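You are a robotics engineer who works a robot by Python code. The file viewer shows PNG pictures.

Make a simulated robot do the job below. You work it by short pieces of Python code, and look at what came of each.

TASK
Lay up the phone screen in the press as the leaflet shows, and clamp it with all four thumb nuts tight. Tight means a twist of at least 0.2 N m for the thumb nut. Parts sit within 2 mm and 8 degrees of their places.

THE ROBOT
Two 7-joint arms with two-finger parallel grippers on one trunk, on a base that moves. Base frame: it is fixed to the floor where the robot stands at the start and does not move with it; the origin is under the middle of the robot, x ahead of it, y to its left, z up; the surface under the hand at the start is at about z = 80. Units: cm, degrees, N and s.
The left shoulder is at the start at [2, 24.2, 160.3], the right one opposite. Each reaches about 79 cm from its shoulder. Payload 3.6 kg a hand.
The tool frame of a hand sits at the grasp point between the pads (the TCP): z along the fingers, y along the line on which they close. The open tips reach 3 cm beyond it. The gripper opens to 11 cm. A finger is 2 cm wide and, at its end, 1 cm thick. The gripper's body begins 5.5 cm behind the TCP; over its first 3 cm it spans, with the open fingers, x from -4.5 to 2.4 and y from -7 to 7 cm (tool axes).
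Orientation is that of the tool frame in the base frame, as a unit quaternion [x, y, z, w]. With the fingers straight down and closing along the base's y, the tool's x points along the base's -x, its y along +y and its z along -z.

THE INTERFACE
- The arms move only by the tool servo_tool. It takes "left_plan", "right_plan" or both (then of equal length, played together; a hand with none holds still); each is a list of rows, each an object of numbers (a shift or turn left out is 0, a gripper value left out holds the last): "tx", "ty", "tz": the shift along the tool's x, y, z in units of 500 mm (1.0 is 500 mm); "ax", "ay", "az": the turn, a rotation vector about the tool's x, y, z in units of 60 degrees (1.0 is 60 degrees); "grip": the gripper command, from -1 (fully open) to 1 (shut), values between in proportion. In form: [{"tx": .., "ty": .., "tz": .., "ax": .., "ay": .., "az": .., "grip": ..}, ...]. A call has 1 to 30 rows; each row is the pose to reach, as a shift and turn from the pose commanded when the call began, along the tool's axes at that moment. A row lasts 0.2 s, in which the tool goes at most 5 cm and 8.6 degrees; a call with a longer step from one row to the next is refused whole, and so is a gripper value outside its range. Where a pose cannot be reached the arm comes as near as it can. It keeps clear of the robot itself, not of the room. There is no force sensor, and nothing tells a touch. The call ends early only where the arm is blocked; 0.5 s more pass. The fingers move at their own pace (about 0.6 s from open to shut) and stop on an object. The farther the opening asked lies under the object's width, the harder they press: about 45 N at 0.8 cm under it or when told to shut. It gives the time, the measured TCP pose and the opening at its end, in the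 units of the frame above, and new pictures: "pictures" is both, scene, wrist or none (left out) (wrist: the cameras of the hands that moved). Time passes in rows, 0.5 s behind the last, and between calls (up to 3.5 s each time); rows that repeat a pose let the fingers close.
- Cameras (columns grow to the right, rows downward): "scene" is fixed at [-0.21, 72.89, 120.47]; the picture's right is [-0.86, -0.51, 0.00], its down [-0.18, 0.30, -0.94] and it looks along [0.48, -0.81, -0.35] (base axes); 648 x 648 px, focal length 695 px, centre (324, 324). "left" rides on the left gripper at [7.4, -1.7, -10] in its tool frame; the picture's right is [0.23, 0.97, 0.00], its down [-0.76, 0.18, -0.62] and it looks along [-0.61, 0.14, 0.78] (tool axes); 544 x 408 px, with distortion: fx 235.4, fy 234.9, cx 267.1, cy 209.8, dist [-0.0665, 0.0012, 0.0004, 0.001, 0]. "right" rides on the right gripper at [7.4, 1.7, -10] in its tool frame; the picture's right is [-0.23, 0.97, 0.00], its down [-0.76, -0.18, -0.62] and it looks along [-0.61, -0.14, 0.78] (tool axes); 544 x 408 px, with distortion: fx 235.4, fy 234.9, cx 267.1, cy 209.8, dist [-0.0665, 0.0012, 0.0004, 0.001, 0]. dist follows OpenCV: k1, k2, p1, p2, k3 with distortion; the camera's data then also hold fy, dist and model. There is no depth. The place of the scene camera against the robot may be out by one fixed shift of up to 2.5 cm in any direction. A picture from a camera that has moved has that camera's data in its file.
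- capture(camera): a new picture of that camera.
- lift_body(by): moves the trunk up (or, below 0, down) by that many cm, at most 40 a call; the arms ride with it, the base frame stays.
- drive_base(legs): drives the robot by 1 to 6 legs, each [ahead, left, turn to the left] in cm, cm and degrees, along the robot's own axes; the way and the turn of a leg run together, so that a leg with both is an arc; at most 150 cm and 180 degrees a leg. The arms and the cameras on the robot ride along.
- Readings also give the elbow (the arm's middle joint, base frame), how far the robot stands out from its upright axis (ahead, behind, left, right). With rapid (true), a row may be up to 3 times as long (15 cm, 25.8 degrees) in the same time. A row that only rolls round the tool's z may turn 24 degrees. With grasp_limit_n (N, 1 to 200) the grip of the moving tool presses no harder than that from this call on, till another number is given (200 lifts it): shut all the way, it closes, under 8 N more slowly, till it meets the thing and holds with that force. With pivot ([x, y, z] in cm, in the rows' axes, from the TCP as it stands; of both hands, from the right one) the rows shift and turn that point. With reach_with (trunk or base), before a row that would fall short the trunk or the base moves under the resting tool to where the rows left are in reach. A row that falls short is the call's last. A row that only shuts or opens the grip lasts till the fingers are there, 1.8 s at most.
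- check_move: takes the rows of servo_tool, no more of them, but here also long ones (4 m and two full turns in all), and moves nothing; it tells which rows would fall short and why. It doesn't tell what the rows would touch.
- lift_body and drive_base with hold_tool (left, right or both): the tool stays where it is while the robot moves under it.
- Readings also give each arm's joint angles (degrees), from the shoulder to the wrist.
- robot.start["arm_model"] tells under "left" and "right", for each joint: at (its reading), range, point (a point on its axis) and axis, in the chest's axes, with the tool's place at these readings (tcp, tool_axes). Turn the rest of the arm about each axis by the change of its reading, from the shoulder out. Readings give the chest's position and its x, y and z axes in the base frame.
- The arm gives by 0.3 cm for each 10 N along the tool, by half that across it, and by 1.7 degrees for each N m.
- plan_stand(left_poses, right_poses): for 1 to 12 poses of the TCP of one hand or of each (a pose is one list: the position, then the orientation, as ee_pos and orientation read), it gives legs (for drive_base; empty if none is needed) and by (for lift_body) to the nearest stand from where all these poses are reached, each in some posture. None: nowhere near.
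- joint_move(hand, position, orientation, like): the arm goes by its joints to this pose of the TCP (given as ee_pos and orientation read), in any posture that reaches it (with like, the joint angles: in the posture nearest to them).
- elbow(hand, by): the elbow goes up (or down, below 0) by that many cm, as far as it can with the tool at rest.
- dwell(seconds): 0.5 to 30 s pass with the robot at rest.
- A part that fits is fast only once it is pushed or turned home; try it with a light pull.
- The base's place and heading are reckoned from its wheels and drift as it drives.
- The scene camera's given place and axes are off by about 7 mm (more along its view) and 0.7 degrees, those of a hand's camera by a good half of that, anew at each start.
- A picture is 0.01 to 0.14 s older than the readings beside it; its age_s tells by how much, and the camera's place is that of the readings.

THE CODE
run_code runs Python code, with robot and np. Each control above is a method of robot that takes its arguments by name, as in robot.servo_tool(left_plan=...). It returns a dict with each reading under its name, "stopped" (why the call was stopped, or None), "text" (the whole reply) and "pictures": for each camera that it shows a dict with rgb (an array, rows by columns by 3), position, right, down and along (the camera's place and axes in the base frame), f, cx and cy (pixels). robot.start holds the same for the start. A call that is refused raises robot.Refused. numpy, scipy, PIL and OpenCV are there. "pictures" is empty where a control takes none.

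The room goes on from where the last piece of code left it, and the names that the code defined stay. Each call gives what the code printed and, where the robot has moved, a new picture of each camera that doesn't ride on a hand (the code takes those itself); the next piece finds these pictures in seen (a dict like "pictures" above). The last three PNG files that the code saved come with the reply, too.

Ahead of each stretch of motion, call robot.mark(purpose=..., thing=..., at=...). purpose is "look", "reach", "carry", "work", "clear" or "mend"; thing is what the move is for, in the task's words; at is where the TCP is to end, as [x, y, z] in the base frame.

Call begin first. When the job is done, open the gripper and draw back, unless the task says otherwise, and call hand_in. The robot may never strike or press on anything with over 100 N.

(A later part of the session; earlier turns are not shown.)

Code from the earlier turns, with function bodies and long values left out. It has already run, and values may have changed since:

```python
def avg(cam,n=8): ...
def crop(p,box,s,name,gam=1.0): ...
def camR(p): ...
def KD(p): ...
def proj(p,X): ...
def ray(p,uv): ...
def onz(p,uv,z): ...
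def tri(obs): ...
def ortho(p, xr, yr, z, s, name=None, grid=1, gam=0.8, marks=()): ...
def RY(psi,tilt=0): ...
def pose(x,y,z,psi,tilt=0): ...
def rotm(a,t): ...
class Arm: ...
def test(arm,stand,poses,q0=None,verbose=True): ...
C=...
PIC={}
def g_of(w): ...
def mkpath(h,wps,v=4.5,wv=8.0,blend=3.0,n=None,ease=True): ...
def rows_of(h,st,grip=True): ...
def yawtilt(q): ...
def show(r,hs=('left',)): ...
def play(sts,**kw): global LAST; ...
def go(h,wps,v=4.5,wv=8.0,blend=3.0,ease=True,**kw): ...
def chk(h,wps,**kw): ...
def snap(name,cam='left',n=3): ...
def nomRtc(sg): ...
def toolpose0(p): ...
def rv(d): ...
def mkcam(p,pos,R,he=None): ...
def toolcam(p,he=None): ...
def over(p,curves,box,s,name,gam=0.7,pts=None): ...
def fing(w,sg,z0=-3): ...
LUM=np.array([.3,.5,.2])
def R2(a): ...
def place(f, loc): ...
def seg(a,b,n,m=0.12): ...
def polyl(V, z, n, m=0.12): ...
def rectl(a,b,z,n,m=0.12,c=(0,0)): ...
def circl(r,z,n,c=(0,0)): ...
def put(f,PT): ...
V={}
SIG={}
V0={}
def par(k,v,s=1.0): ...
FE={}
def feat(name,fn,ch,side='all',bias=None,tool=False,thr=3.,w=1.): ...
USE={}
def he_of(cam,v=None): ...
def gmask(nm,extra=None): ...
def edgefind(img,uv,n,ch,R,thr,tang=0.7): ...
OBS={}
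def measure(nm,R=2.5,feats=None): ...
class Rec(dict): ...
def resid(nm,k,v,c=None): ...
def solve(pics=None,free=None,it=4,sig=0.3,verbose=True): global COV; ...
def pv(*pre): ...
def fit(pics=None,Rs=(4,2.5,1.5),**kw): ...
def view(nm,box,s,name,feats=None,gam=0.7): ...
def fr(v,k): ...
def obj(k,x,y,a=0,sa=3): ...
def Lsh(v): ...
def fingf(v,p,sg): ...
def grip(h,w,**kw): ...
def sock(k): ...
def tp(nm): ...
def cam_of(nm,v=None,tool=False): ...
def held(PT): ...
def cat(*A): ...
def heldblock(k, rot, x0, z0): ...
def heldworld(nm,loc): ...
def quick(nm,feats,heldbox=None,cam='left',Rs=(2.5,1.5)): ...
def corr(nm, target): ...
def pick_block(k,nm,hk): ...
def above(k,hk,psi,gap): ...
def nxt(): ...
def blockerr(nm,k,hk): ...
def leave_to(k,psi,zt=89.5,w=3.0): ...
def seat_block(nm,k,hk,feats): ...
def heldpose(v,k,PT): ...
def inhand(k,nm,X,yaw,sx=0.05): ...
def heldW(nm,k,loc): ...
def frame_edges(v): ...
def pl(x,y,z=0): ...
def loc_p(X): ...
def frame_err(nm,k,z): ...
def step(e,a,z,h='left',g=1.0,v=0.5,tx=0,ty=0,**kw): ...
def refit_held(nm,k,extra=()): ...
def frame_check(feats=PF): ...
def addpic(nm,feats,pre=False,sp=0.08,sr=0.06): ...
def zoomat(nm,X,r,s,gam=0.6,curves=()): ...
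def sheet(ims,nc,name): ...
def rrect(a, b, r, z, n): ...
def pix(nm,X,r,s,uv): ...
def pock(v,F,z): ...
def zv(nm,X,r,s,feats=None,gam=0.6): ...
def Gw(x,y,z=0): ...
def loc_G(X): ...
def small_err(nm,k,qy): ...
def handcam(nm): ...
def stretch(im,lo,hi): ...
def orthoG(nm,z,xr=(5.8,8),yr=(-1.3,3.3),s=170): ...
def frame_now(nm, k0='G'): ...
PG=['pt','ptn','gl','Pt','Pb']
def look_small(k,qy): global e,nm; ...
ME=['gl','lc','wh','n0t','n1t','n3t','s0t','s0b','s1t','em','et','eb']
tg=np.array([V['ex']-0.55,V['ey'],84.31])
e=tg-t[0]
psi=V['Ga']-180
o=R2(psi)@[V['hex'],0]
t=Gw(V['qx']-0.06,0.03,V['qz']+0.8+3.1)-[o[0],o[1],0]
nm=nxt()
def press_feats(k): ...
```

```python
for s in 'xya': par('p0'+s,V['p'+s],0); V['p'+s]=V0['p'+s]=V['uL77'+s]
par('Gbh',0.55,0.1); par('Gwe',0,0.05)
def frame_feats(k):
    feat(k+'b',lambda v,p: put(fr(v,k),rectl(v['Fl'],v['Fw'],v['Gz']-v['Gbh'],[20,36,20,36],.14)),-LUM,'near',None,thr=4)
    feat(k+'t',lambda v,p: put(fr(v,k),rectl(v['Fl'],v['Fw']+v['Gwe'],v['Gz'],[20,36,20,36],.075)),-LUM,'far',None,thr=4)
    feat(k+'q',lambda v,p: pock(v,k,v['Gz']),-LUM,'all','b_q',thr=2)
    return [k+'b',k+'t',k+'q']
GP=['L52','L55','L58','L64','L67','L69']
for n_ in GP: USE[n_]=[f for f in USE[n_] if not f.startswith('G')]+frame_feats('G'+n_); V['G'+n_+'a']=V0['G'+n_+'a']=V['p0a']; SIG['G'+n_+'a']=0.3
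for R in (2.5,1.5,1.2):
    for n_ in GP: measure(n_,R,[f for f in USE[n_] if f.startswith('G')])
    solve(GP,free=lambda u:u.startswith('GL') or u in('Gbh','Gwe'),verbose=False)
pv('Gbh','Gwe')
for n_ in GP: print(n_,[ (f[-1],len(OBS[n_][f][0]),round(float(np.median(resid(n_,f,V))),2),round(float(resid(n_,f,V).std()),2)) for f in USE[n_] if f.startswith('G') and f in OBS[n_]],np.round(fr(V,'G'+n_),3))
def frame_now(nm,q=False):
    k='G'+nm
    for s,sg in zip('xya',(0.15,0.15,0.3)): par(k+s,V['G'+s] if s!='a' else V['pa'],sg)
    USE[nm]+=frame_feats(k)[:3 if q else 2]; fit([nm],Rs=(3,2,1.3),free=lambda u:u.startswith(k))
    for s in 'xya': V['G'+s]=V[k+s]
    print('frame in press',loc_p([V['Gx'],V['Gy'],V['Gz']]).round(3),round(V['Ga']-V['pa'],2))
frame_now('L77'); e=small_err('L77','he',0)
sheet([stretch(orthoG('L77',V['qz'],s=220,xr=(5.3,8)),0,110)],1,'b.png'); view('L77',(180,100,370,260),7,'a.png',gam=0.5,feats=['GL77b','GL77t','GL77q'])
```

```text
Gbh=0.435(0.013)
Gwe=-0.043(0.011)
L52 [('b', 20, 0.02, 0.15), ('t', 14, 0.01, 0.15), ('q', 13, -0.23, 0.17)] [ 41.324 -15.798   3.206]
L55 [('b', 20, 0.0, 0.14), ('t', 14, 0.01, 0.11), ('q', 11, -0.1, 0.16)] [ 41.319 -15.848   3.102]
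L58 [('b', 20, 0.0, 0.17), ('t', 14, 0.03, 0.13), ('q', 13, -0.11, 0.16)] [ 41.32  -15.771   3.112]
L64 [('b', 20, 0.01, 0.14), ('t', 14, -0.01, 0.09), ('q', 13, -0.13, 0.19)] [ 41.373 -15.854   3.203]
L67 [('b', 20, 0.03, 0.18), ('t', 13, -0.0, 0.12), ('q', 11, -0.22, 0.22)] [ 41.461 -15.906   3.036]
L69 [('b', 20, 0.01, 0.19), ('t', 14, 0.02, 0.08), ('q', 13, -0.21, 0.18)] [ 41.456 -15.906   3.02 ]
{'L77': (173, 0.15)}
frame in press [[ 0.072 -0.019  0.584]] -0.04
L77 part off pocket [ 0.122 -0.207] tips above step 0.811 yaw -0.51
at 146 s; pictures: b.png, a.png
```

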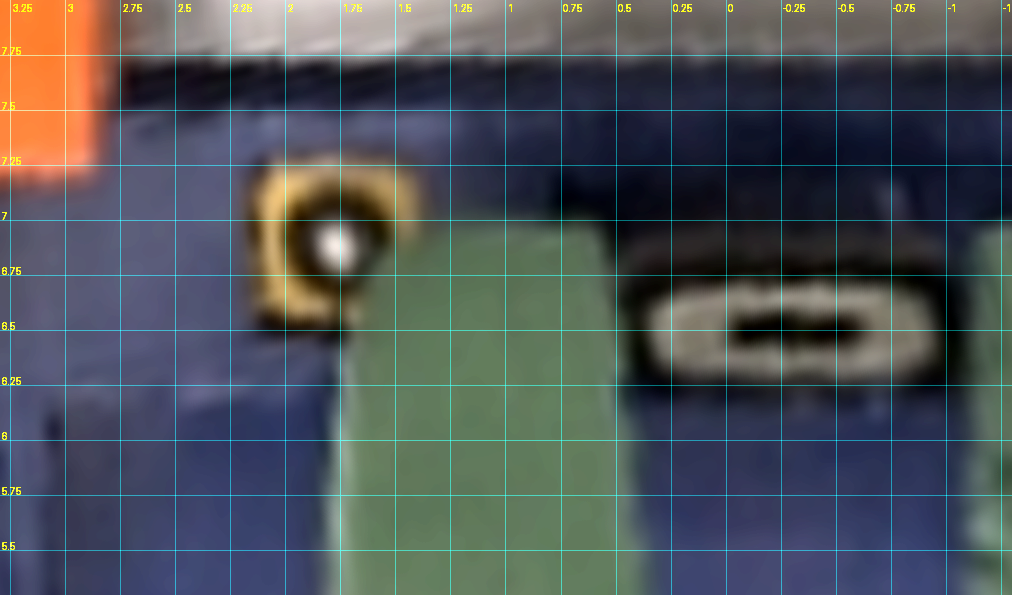

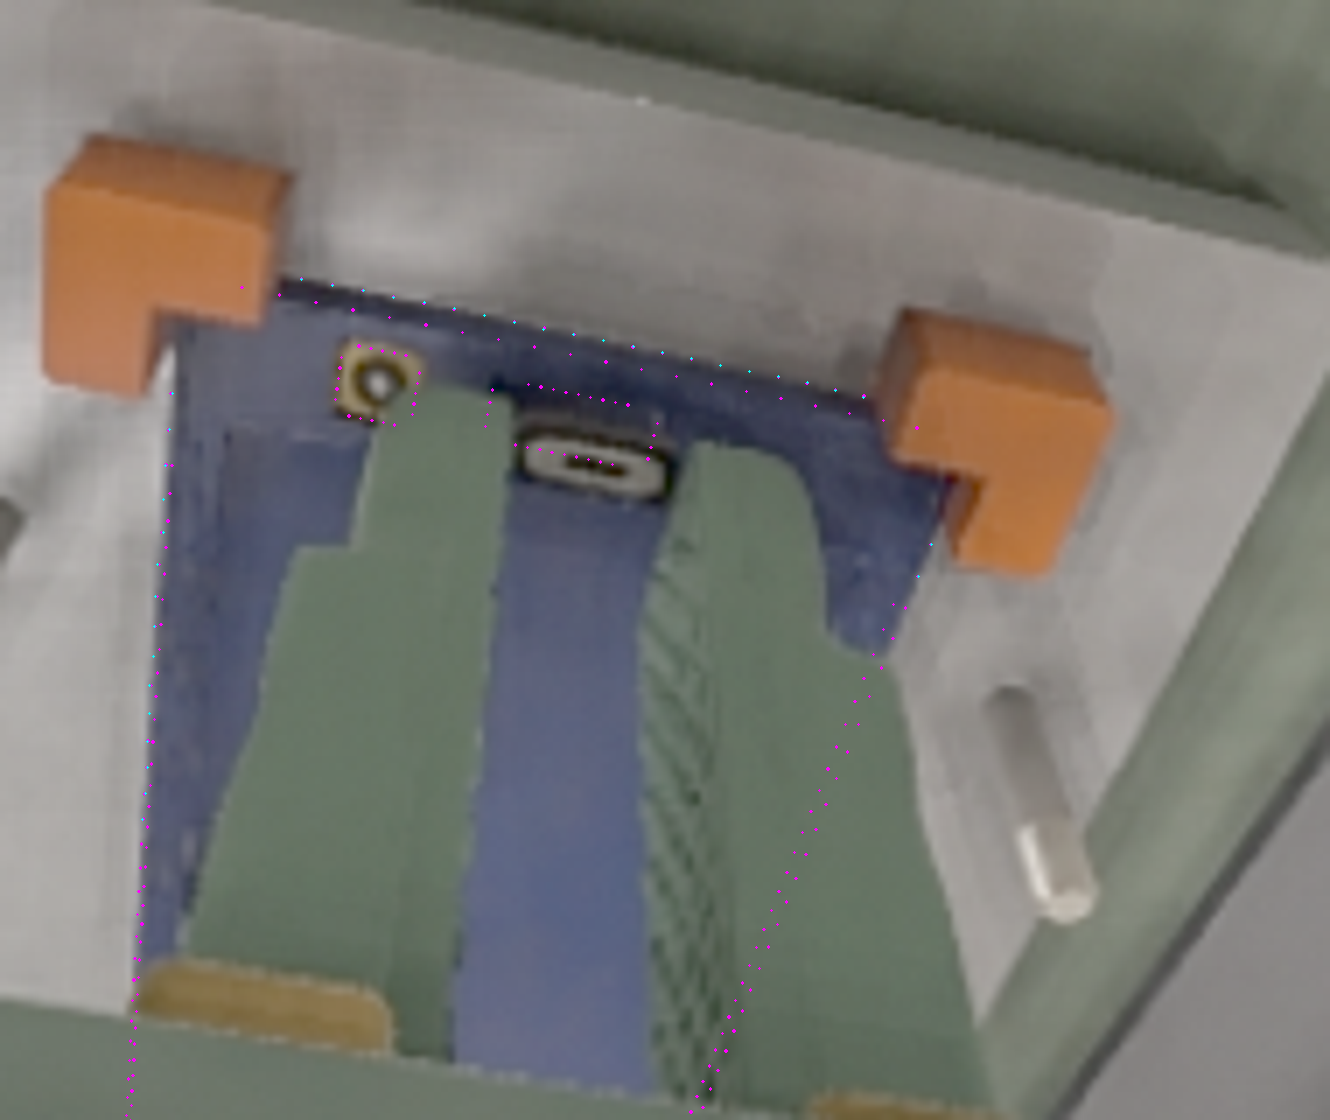

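```python
def look_small(k,qy):
    global nm,e
    nm=nxt(); quick(nm,PG,Rs=(4,2,1.5)); frame_now(nm); e=small_err(nm,k,qy)
    sheet([stretch(orthoG(nm,V['qz'],s=220),0,110)],1,'b.png'); return e
go('left',[dict(dp=[-0.06,0.16,-0.42],psi=C['left']['psi']+0.3)],v=0.2)
look_small('he',0)
```

```text
left t 147.1 cmd [ 47.61 -15.4   85.41] -176.6 err [ 0.   -0.23 -0.04] yaw -176.45 lean [-0.35  0.22] w 1.46 q [59.5, 0.6, -60.9, 78.9, 92.6, -131.3, -66.6] elb [32.51, 8.89, 99.53] chest [5.46, -13.2, 118.34] 
{'L78': (136, 0.18)}
L78 pos [ 47.717 -15.47   85.448] yaw -176.57 lean [-0.3  -0.01] true-cmd [ 0.11 -0.07  0.03]
{'L78': (172, 0.16)}
frame in press [[ 0.074 -0.016  0.584]] -0.1
L78 part off pocket [ 0.023 -0.019] tips above step 0.514 yaw 0.08
at 147 s; pictures: scene, b.png
```

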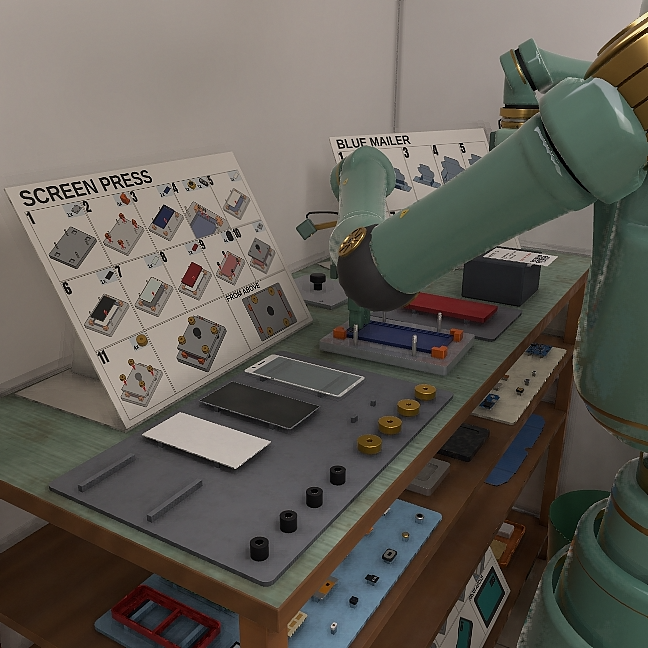

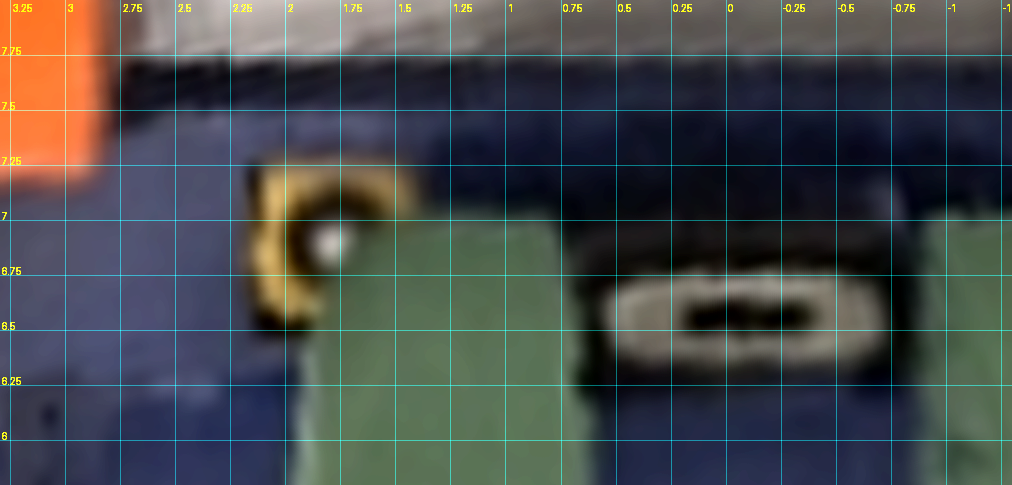

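```python
robot.mark(purpose='work',thing='earpiece',at=[47.68,-15.45,85.03])
go('left',[dict(dp=[-0.01,0.0,-0.5])],v=0.2)
look_small('he',0)
```

```text
left t 148.1 cmd [ 47.6  -15.4   84.91] -176.6 err [-0.07  0.03  0.18] yaw -176.45 lean [-0.23  0.11] w 1.46 q [59.0, 0.7, -61.0, 78.7, 91.6, -130.5, -67.5] elb [32.43, 8.93, 99.31] chest [5.4, -13.19, 118.35] 
{'L79': (136, 0.16)}
L79 pos [ 47.648 -15.385  85.03 ] yaw -176.55 lean [-0.3  -0.08] true-cmd [0.05 0.01 0.12]
{'L79': (170, 0.14)}
frame in press [[ 0.085 -0.024  0.584]] -0.12
L79 part off pocket [-0.052  0.077] tips above step 0.096 yaw 0.11
at 148 s; pictures: scene, b.png
```

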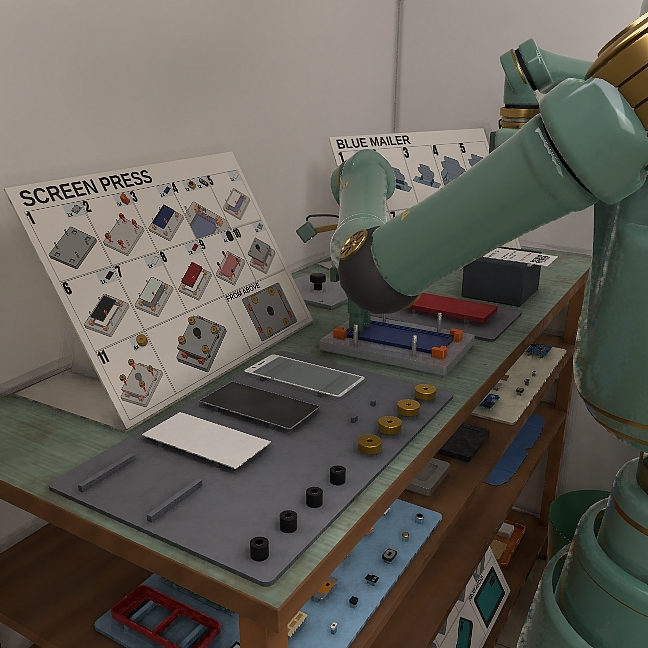

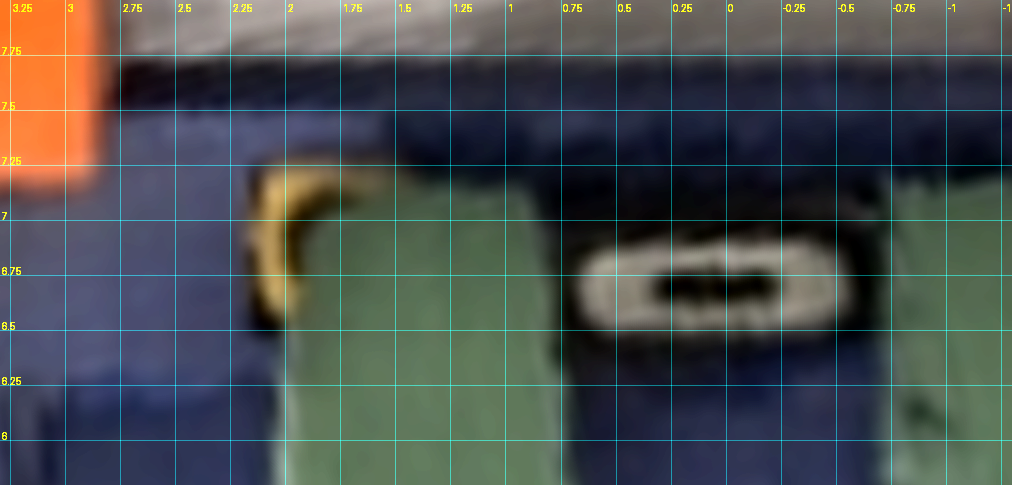

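```python
for n_ in ('L76','L77','L78','L79'):
    if 'hem' not in USE[n_]: USE[n_].append('hem')
    sv={k:V[k] for k in V if k.startswith('he')}; fit([n_],Rs=(2.5,1.5),free=lambda u:u in('hex','hey','hea')); print(n_,[round(V['he'+s],3) for s in 'xya']); V.update(sv)
sheet([stretch(crop(PIC[k],(240,145,295,185),14,'tmp.png'),0,120) for k in ('L78','L79')],2,'a.png')
```

```text
{'L76': (202, 0.24)}
L76 [np.float64(-0.579), np.float64(-0.008), np.float64(-0.019)]
{'L77': (196, 0.16)}
L77 [np.float64(-0.579), np.float64(-0.011), np.float64(0.245)]
{'L78': (194, 0.17)}
L78 [np.float64(-0.579), np.float64(-0.009), np.float64(0.158)]
{'L79': (192, 0.14)}
L79 [np.float64(-0.569), np.float64(-0.01), np.float64(0.607)]
at 148 s; pictures: tmp.png, a.png
```

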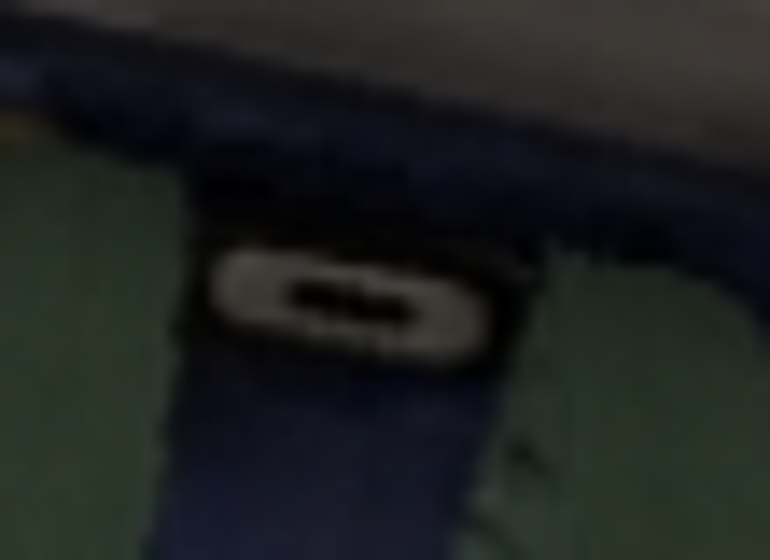

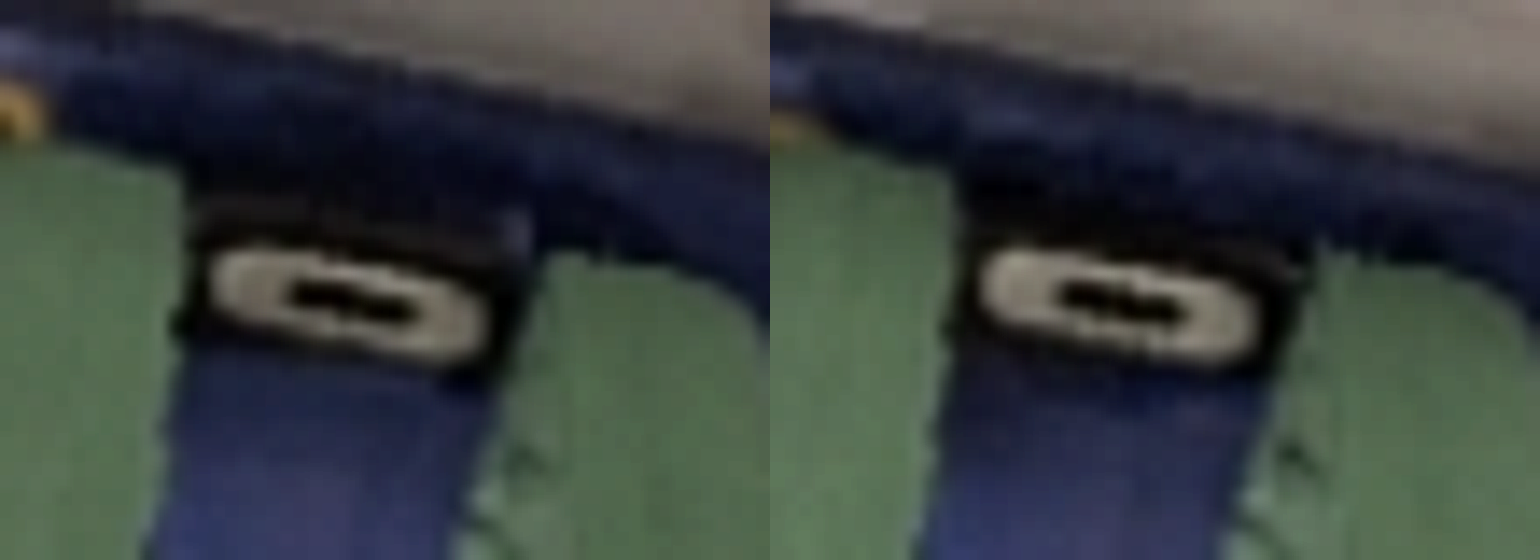

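```python
go('left',[dict(p=[47.72,-15.60,84.87])],v=0.06)
look_small('he',0)
```

```text
left t 149.4 cmd [ 47.72 -15.6   84.87] -176.6 err [-0.19  0.19  0.22] yaw -176.56 lean [0. 0.] w 1.45 q [59.0, 0.6, -61.0, 78.7, 91.4, -130.4, -67.4] elb [32.43, 8.93, 99.31] chest [5.4, -13.15, 118.35] 
{'L80': (135, 0.2)}
L80 pos [ 47.651 -15.427  85.033] yaw -176.58 lean [-0.06 -0.02] true-cmd [-0.07  0.17  0.16]
{'L80': (170, 0.17)}
frame in press [[ 0.096 -0.045  0.584]] -0.21
L80 part off pocket [-0.05   0.069] tips above step 0.099 yaw 0.18
at 149 s; pictures: scene, b.png
```

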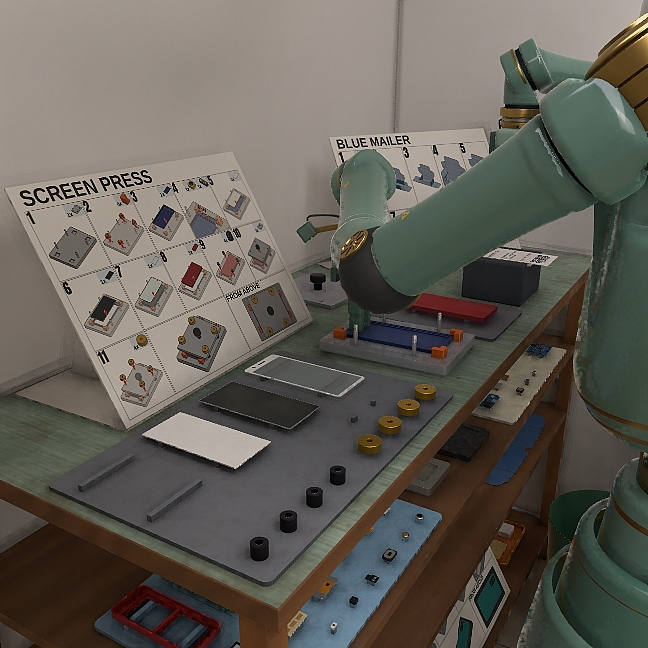

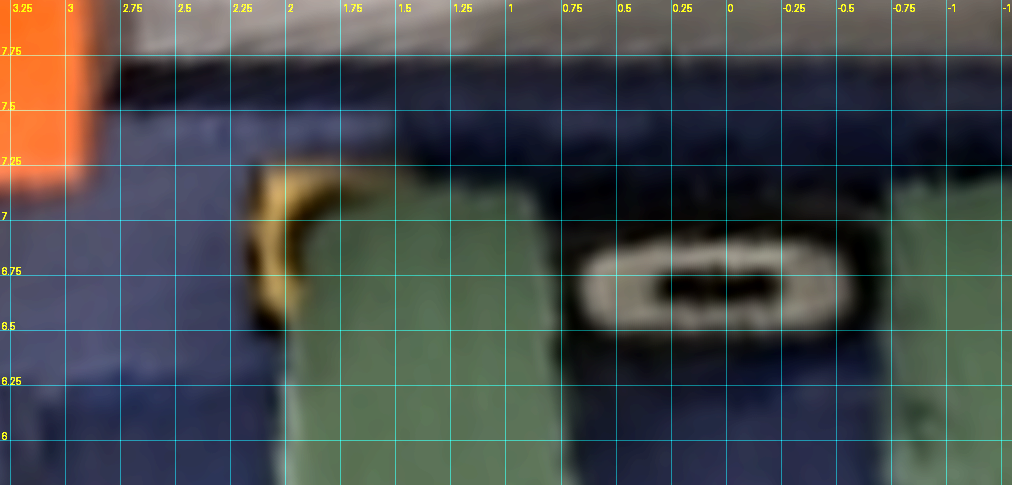

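```python
import inspect
robot.mark(purpose="carry", thing="earpiece", at=[47.74,-15.63,84.87])
go('left',[dict(dp=[0.025,-0.035,0.0])],v=0.5)
look_small('he',0)
```

```text
left t 149.9 cmd [ 47.74 -15.64  84.87] -176.6 err [-0.16  0.24  0.15] yaw -176.56 lean [-0.34 -0.01] w 1.45 q [59.1, 0.4, -61.0, 78.2, 91.5, -130.4, -67.7] elb [32.32, 8.57, 99.59] chest [5.34, -13.16, 118.54] 
{'L81': (135, 0.2)}
L81 pos [ 47.681 -15.448  85.041] yaw -176.64 lean [-0.21  0.04] true-cmd [-0.06  0.19  0.17]
{'L81': (170, 0.2)}
frame in press [[ 0.114 -0.055  0.584]] -0.24
L81 part off pocket [-0.047  0.063] tips above step 0.107 yaw 0.15
at 150 s; pictures: scene, b.png
```

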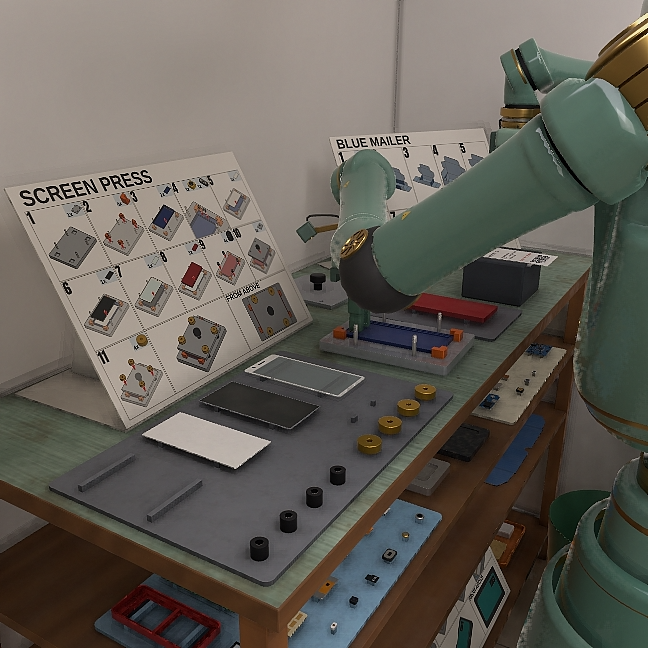

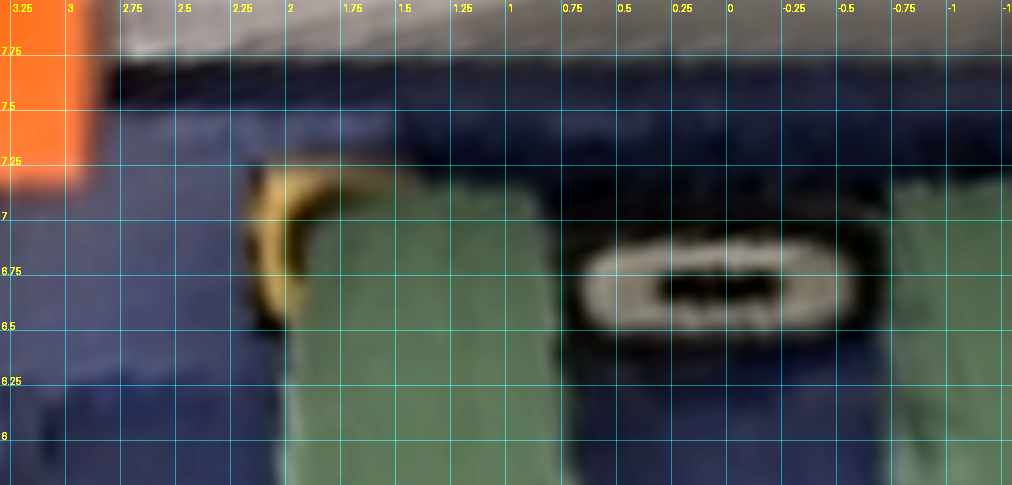

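```python
go('left',[dict(dp=[0.0,-0.015,0.035])],v=0.5)
look_small('he',0)
```

```text
left t 150.1 cmd [ 47.74 -15.65  84.9 ] -176.6 err [-0.15  0.25  0.11] yaw -176.56 lean [-0.34 -0.01] w 1.45 q [59.1, 0.4, -61.0, 78.2, 91.5, -130.4, -67.6] elb [32.49, 8.47, 99.46] chest [5.36, -13.17, 118.54] 
{'L82': (135, 0.17)}
L82 pos [ 47.695 -15.466  85.042] yaw -176.61 lean [-0.2   0.06] true-cmd [-0.05  0.18  0.14]
{'L82': (170, 0.16)}
frame in press [[ 0.117 -0.053  0.584]] -0.25
L82 part off pocket [-0.037  0.045] tips above step 0.108 yaw 0.19
at 150 s; pictures: scene, b.png
```

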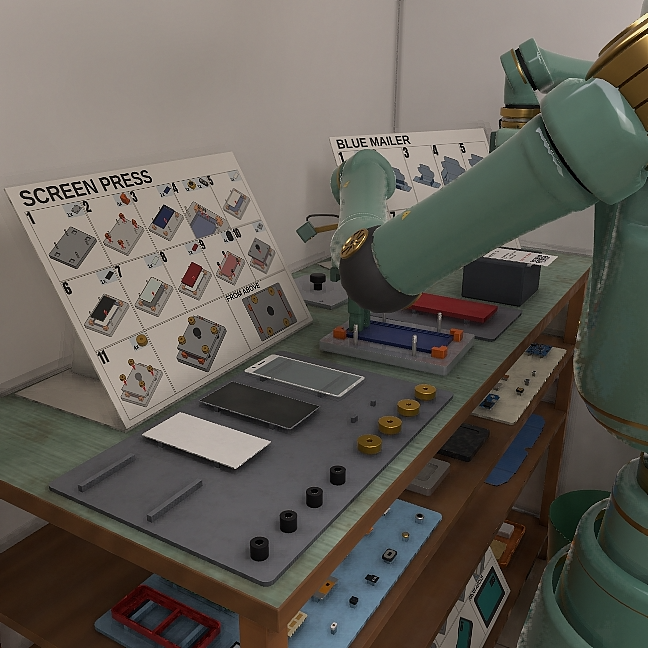

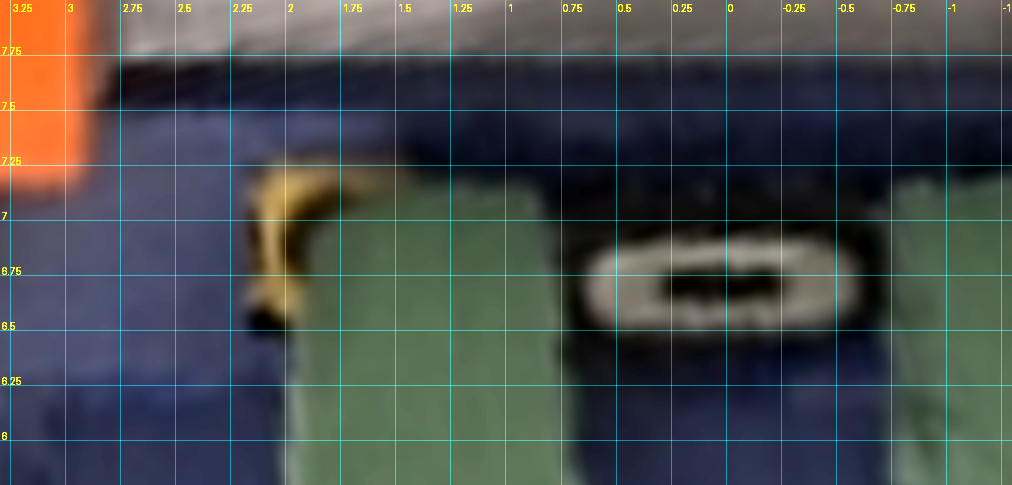

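```python
go('left',[dict(dp=[0.0,-0.02,0.02])],v=0.5)
look_small('he',0)
```

```text
left t 150.4 cmd [ 47.74 -15.67  84.92] -176.6 err [-0.14  0.26  0.09] yaw -176.68 lean [-0.34 -0.01] w 1.45 q [59.1, 0.4, -61.0, 78.2, 91.5, -130.4, -67.7] elb [32.49, 8.47, 99.46] chest [5.36, -13.17, 118.54] 
{'L83': (135, 0.19)}
L83 pos [ 47.702 -15.474  85.042] yaw -176.63 lean [-0.2   0.05] true-cmd [-0.04  0.2   0.12]
{'L83': (170, 0.19)}
frame in press [[ 0.118 -0.055  0.584]] -0.26
L83 part off pocket [-0.031  0.039] tips above step 0.108 yaw 0.18
at 150 s; pictures: scene, b.png
```

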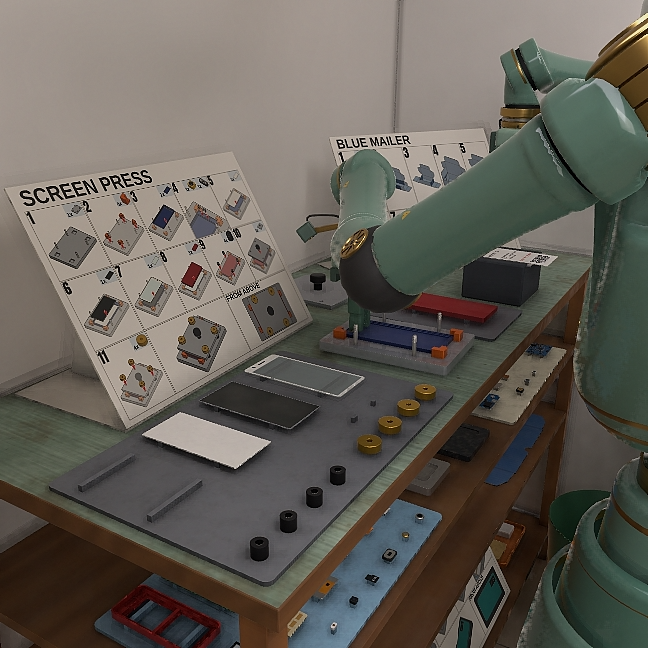

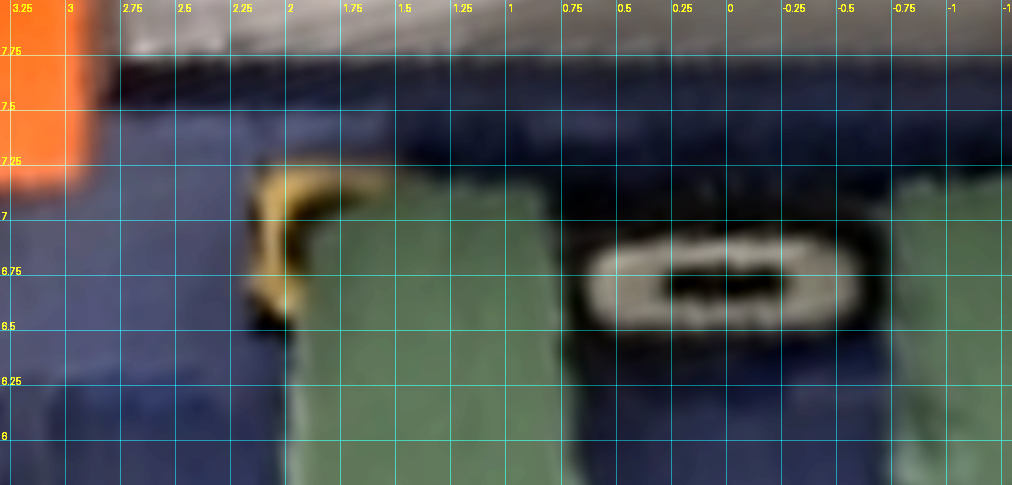

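```python
go('left',[dict(dp=[0.0,-0.02,0.025])],v=0.5)
look_small('he',0)
```

```text
left t 150.8 cmd [ 47.74 -15.69  84.95] -176.6 err [-0.14  0.27  0.07] yaw -176.56 lean [-0.23 -0.01] w 1.45 q [59.1, 0.4, -61.0, 78.2, 91.5, -130.4, -67.6] elb [32.49, 8.47, 99.46] chest [5.37, -13.16, 118.54] 
{'L84': (135, 0.22)}
L84 pos [ 47.704 -15.481  85.042] yaw -176.61 lean [-0.19  0.07] true-cmd [-0.04  0.21  0.09]
{'L84': (170, 0.19)}
frame in press [[ 0.117 -0.058  0.584]] -0.22
L84 part off pocket [-0.028  0.031] tips above step 0.108 yaw 0.15
at 151 s; pictures: scene, b.png
```

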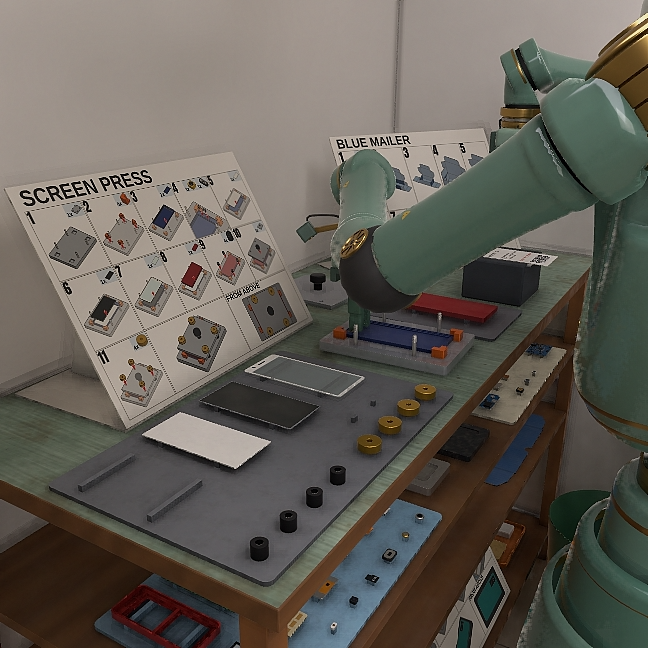

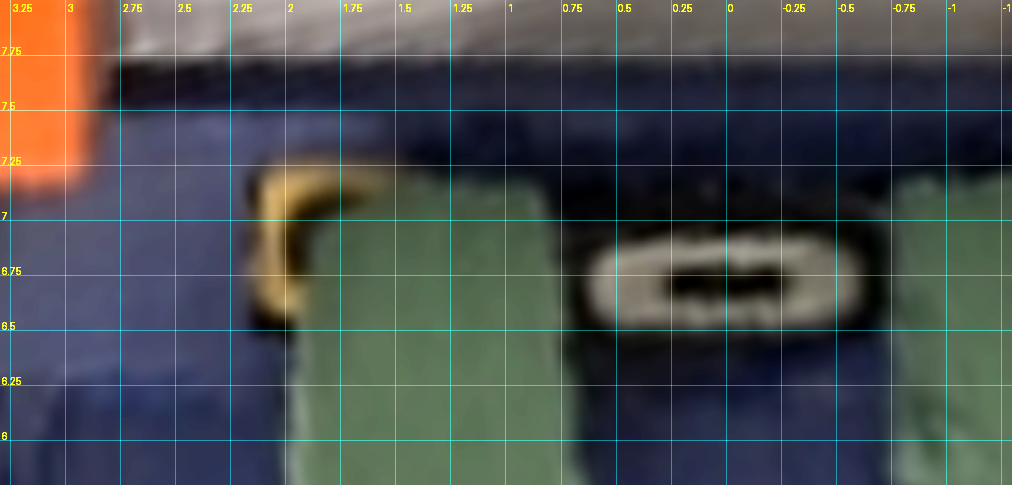

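```python
robot.mark(purpose="clear", thing="earpiece", at=[47.73,-15.6,84.95])
go('left',[dict(dp=[-0.01,0.09,0.0])],v=0.5)
grip('left',1.9)
nm=nxt(); quick(nm,PG,Rs=(4,2,1.5)); frame_now(nm)
sheet([stretch(orthoG(nm,V['qz'],s=220),0,110)],1,'b.png')
```

```text
left t 151.4 cmd [ 47.74 -15.6   84.95] -176.6 err [-0.02  0.    0.2 ] yaw -176.56 lean [-0.    0.11] w 1.45 q [58.5, 0.1, -60.0, 78.6, 91.1, -131.6, -67.3] elb [32.09, 8.41, 98.8] chest [5.37, -13.15, 118.31] 
left t 152.1 cmd [ 47.74 -15.6   84.95] -176.6 err [-0.06 -0.05  0.2 ] yaw -176.56 lean [0. 0.] w 1.85 q [58.4, 0.1, -60.1, 78.7, 91.1, -131.5, -67.3] elb [32.09, 8.41, 98.8] chest [5.37, -13.18, 118.31] 
{'L85': (130, 0.18)}
L85 pos [ 47.658 -15.577  85.038] yaw -176.66 lean [-0.04 -0.01] true-cmd [-0.08  0.02  0.09]
{'L85': (160, 0.17)}
frame in press [[ 0.105 -0.003  0.584]] -0.12
at 152 s; pictures: scene, b.png
```

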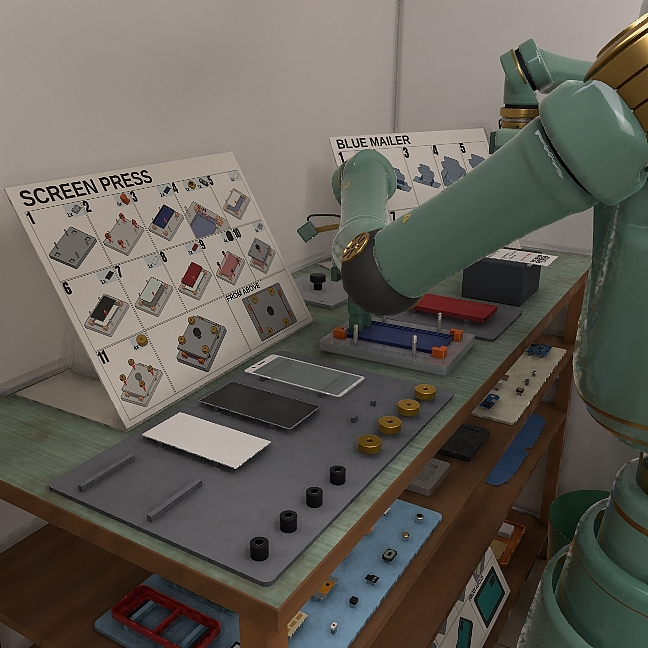

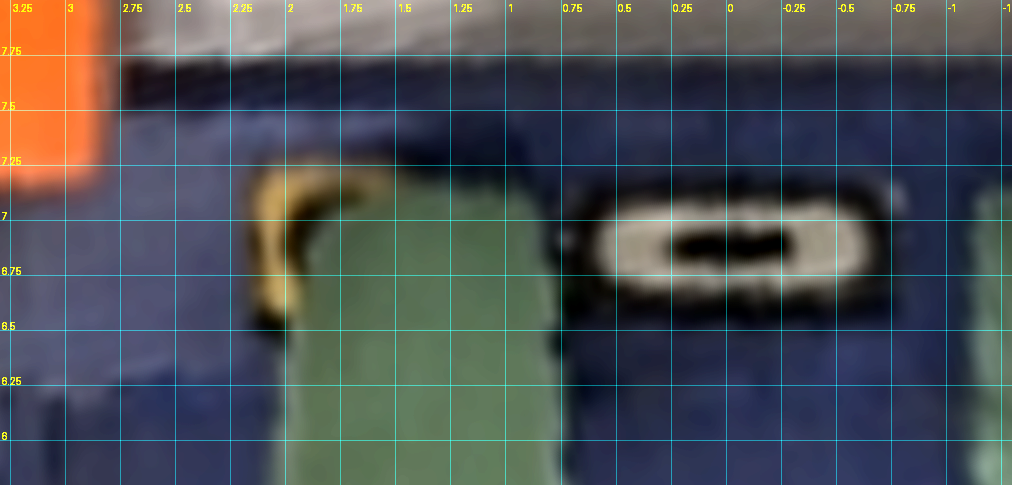

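```python
for k,p in PIC.items():
    if p.get('cam')!='scene' and 'cmd' in p: print(k,np.round(p['cmd']['p'],1),round(p['cmd']['psi']),p['cmd']['tilt'],p['cmd']['w'],end=' | ')
print()
print({k:round(v,3) for k,v in V.items() if not (k[0] in 'LR' and '_' in k) and not k.startswith('GL')})
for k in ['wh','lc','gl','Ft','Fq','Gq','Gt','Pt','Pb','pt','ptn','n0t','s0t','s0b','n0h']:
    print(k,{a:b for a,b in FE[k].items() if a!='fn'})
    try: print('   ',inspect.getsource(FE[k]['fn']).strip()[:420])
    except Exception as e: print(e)
```

```text
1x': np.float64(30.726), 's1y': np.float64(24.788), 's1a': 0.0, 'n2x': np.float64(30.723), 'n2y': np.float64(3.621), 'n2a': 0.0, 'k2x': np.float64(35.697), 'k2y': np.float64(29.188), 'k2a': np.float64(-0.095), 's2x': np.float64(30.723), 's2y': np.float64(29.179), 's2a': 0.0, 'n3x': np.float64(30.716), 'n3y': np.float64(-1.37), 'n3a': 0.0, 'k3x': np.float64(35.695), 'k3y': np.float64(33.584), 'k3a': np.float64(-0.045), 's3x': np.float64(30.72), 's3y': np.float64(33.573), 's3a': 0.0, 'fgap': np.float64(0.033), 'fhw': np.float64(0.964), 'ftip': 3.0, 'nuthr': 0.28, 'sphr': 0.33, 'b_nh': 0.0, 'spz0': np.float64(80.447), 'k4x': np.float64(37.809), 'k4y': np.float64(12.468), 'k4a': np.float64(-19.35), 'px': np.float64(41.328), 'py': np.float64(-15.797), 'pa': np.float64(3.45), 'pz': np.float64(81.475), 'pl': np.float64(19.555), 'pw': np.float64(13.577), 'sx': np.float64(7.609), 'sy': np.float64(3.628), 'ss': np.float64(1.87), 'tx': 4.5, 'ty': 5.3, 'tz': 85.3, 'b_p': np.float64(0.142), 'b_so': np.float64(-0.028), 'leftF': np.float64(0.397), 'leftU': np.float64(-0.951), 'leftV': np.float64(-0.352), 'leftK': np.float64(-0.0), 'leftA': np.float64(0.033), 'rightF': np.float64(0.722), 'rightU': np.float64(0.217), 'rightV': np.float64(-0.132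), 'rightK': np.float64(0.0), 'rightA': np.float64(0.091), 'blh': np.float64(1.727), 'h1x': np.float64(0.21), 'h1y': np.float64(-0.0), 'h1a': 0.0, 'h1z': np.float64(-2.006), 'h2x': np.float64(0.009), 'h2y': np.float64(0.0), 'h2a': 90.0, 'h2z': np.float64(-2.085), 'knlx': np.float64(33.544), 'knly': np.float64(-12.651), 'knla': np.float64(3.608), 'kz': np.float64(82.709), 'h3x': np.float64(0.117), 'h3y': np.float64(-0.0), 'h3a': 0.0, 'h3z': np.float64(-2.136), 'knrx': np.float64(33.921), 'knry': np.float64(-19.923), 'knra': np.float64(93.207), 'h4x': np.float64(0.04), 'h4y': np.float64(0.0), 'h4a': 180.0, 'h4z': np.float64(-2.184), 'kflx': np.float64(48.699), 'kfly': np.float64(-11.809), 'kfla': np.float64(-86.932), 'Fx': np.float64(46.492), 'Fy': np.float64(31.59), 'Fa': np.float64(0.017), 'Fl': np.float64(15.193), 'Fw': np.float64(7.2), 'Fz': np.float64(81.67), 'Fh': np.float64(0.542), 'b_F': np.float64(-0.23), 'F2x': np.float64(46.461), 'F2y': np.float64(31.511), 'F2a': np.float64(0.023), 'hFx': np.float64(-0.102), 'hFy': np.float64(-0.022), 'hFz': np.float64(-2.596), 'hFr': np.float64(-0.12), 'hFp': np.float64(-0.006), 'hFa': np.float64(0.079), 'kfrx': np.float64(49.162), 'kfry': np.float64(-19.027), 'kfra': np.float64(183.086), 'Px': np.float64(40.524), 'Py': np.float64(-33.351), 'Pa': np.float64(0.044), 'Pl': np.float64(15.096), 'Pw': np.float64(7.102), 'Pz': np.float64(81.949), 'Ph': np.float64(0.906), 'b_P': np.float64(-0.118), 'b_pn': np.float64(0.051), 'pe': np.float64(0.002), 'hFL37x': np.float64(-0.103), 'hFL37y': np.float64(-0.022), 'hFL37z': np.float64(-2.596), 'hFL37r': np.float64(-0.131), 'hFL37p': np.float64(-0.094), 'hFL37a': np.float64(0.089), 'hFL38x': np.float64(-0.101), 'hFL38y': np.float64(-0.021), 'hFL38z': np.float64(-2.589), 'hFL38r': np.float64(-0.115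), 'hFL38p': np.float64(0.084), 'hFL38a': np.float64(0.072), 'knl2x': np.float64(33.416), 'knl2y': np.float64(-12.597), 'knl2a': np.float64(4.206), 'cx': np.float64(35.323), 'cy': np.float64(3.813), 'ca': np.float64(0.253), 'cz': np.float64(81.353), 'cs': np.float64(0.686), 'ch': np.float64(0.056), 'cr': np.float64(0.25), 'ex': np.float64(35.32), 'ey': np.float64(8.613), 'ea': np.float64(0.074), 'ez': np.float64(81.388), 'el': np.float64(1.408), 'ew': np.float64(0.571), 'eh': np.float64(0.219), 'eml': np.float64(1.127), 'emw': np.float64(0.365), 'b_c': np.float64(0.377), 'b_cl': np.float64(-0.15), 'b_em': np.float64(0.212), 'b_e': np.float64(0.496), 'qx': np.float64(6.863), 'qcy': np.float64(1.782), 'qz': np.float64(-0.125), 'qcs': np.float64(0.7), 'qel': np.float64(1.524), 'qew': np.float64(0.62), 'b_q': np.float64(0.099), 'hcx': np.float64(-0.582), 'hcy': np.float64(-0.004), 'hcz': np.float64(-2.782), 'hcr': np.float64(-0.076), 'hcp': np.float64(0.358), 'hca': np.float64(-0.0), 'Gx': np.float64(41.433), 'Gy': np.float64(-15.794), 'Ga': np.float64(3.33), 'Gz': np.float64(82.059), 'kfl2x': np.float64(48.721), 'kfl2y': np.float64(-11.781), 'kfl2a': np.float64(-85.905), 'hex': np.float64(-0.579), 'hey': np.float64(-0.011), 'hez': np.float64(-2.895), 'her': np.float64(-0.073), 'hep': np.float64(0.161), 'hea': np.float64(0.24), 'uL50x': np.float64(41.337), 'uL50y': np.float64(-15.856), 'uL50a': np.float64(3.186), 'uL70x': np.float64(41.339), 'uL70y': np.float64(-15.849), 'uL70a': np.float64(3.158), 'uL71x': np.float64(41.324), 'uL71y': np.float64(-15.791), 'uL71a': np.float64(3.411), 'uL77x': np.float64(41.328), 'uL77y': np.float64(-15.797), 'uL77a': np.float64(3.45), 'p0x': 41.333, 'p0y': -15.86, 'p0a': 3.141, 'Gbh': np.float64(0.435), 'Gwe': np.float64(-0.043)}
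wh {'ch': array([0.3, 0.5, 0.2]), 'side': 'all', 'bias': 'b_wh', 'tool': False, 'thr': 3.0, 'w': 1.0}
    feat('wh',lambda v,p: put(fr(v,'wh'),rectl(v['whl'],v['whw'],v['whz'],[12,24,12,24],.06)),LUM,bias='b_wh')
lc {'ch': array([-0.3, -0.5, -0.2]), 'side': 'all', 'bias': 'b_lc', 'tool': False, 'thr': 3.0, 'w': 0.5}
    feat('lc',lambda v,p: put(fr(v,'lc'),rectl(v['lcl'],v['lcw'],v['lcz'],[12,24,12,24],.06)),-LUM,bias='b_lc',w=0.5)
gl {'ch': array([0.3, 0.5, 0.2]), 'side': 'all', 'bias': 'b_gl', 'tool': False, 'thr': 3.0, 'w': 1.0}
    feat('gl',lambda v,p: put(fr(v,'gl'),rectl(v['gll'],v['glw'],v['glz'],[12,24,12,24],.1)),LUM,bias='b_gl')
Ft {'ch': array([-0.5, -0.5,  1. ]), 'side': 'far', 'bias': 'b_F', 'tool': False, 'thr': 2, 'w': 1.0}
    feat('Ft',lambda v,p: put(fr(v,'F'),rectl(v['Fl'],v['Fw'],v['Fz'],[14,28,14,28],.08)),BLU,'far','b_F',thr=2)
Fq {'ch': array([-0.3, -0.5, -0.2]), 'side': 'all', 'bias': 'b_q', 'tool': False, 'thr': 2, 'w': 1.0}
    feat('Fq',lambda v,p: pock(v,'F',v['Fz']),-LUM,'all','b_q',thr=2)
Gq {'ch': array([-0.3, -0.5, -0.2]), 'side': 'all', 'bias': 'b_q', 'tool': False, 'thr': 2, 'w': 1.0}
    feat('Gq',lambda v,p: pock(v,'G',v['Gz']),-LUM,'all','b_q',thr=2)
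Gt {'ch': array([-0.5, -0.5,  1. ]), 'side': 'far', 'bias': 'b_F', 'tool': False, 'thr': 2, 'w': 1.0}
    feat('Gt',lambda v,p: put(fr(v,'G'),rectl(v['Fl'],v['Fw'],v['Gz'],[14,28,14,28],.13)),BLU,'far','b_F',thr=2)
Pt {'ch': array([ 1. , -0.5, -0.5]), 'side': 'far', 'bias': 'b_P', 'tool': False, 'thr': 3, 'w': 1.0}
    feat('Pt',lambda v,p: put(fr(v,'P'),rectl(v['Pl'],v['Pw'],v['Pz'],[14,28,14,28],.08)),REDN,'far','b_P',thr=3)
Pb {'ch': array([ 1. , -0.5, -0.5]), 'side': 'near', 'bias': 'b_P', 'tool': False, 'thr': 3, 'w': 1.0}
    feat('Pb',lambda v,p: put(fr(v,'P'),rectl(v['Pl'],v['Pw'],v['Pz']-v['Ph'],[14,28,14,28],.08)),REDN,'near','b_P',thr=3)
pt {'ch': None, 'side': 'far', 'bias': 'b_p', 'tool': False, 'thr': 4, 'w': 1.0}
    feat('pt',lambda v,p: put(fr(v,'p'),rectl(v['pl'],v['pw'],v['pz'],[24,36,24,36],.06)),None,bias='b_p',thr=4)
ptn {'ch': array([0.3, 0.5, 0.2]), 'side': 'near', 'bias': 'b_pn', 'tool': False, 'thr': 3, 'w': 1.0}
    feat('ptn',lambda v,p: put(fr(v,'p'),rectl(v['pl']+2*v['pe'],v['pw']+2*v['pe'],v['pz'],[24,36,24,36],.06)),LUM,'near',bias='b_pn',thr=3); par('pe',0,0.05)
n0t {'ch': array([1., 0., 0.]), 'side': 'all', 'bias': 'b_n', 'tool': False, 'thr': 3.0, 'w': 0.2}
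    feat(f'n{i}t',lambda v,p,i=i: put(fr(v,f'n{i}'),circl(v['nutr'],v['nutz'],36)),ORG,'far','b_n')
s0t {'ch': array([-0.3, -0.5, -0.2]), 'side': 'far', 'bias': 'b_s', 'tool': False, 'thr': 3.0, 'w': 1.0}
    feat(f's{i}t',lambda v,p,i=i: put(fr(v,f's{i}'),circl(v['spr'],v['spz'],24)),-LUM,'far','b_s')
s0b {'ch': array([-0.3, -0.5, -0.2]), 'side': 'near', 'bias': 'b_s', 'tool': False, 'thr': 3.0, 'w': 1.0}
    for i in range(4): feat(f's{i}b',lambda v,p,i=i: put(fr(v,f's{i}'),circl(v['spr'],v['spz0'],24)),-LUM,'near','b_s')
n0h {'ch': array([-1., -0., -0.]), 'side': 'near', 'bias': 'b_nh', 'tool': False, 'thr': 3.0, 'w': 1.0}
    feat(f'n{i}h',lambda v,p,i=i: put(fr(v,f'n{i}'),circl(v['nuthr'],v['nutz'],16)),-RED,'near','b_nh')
at 152 s; pictures: none, as the robot has not moved
```

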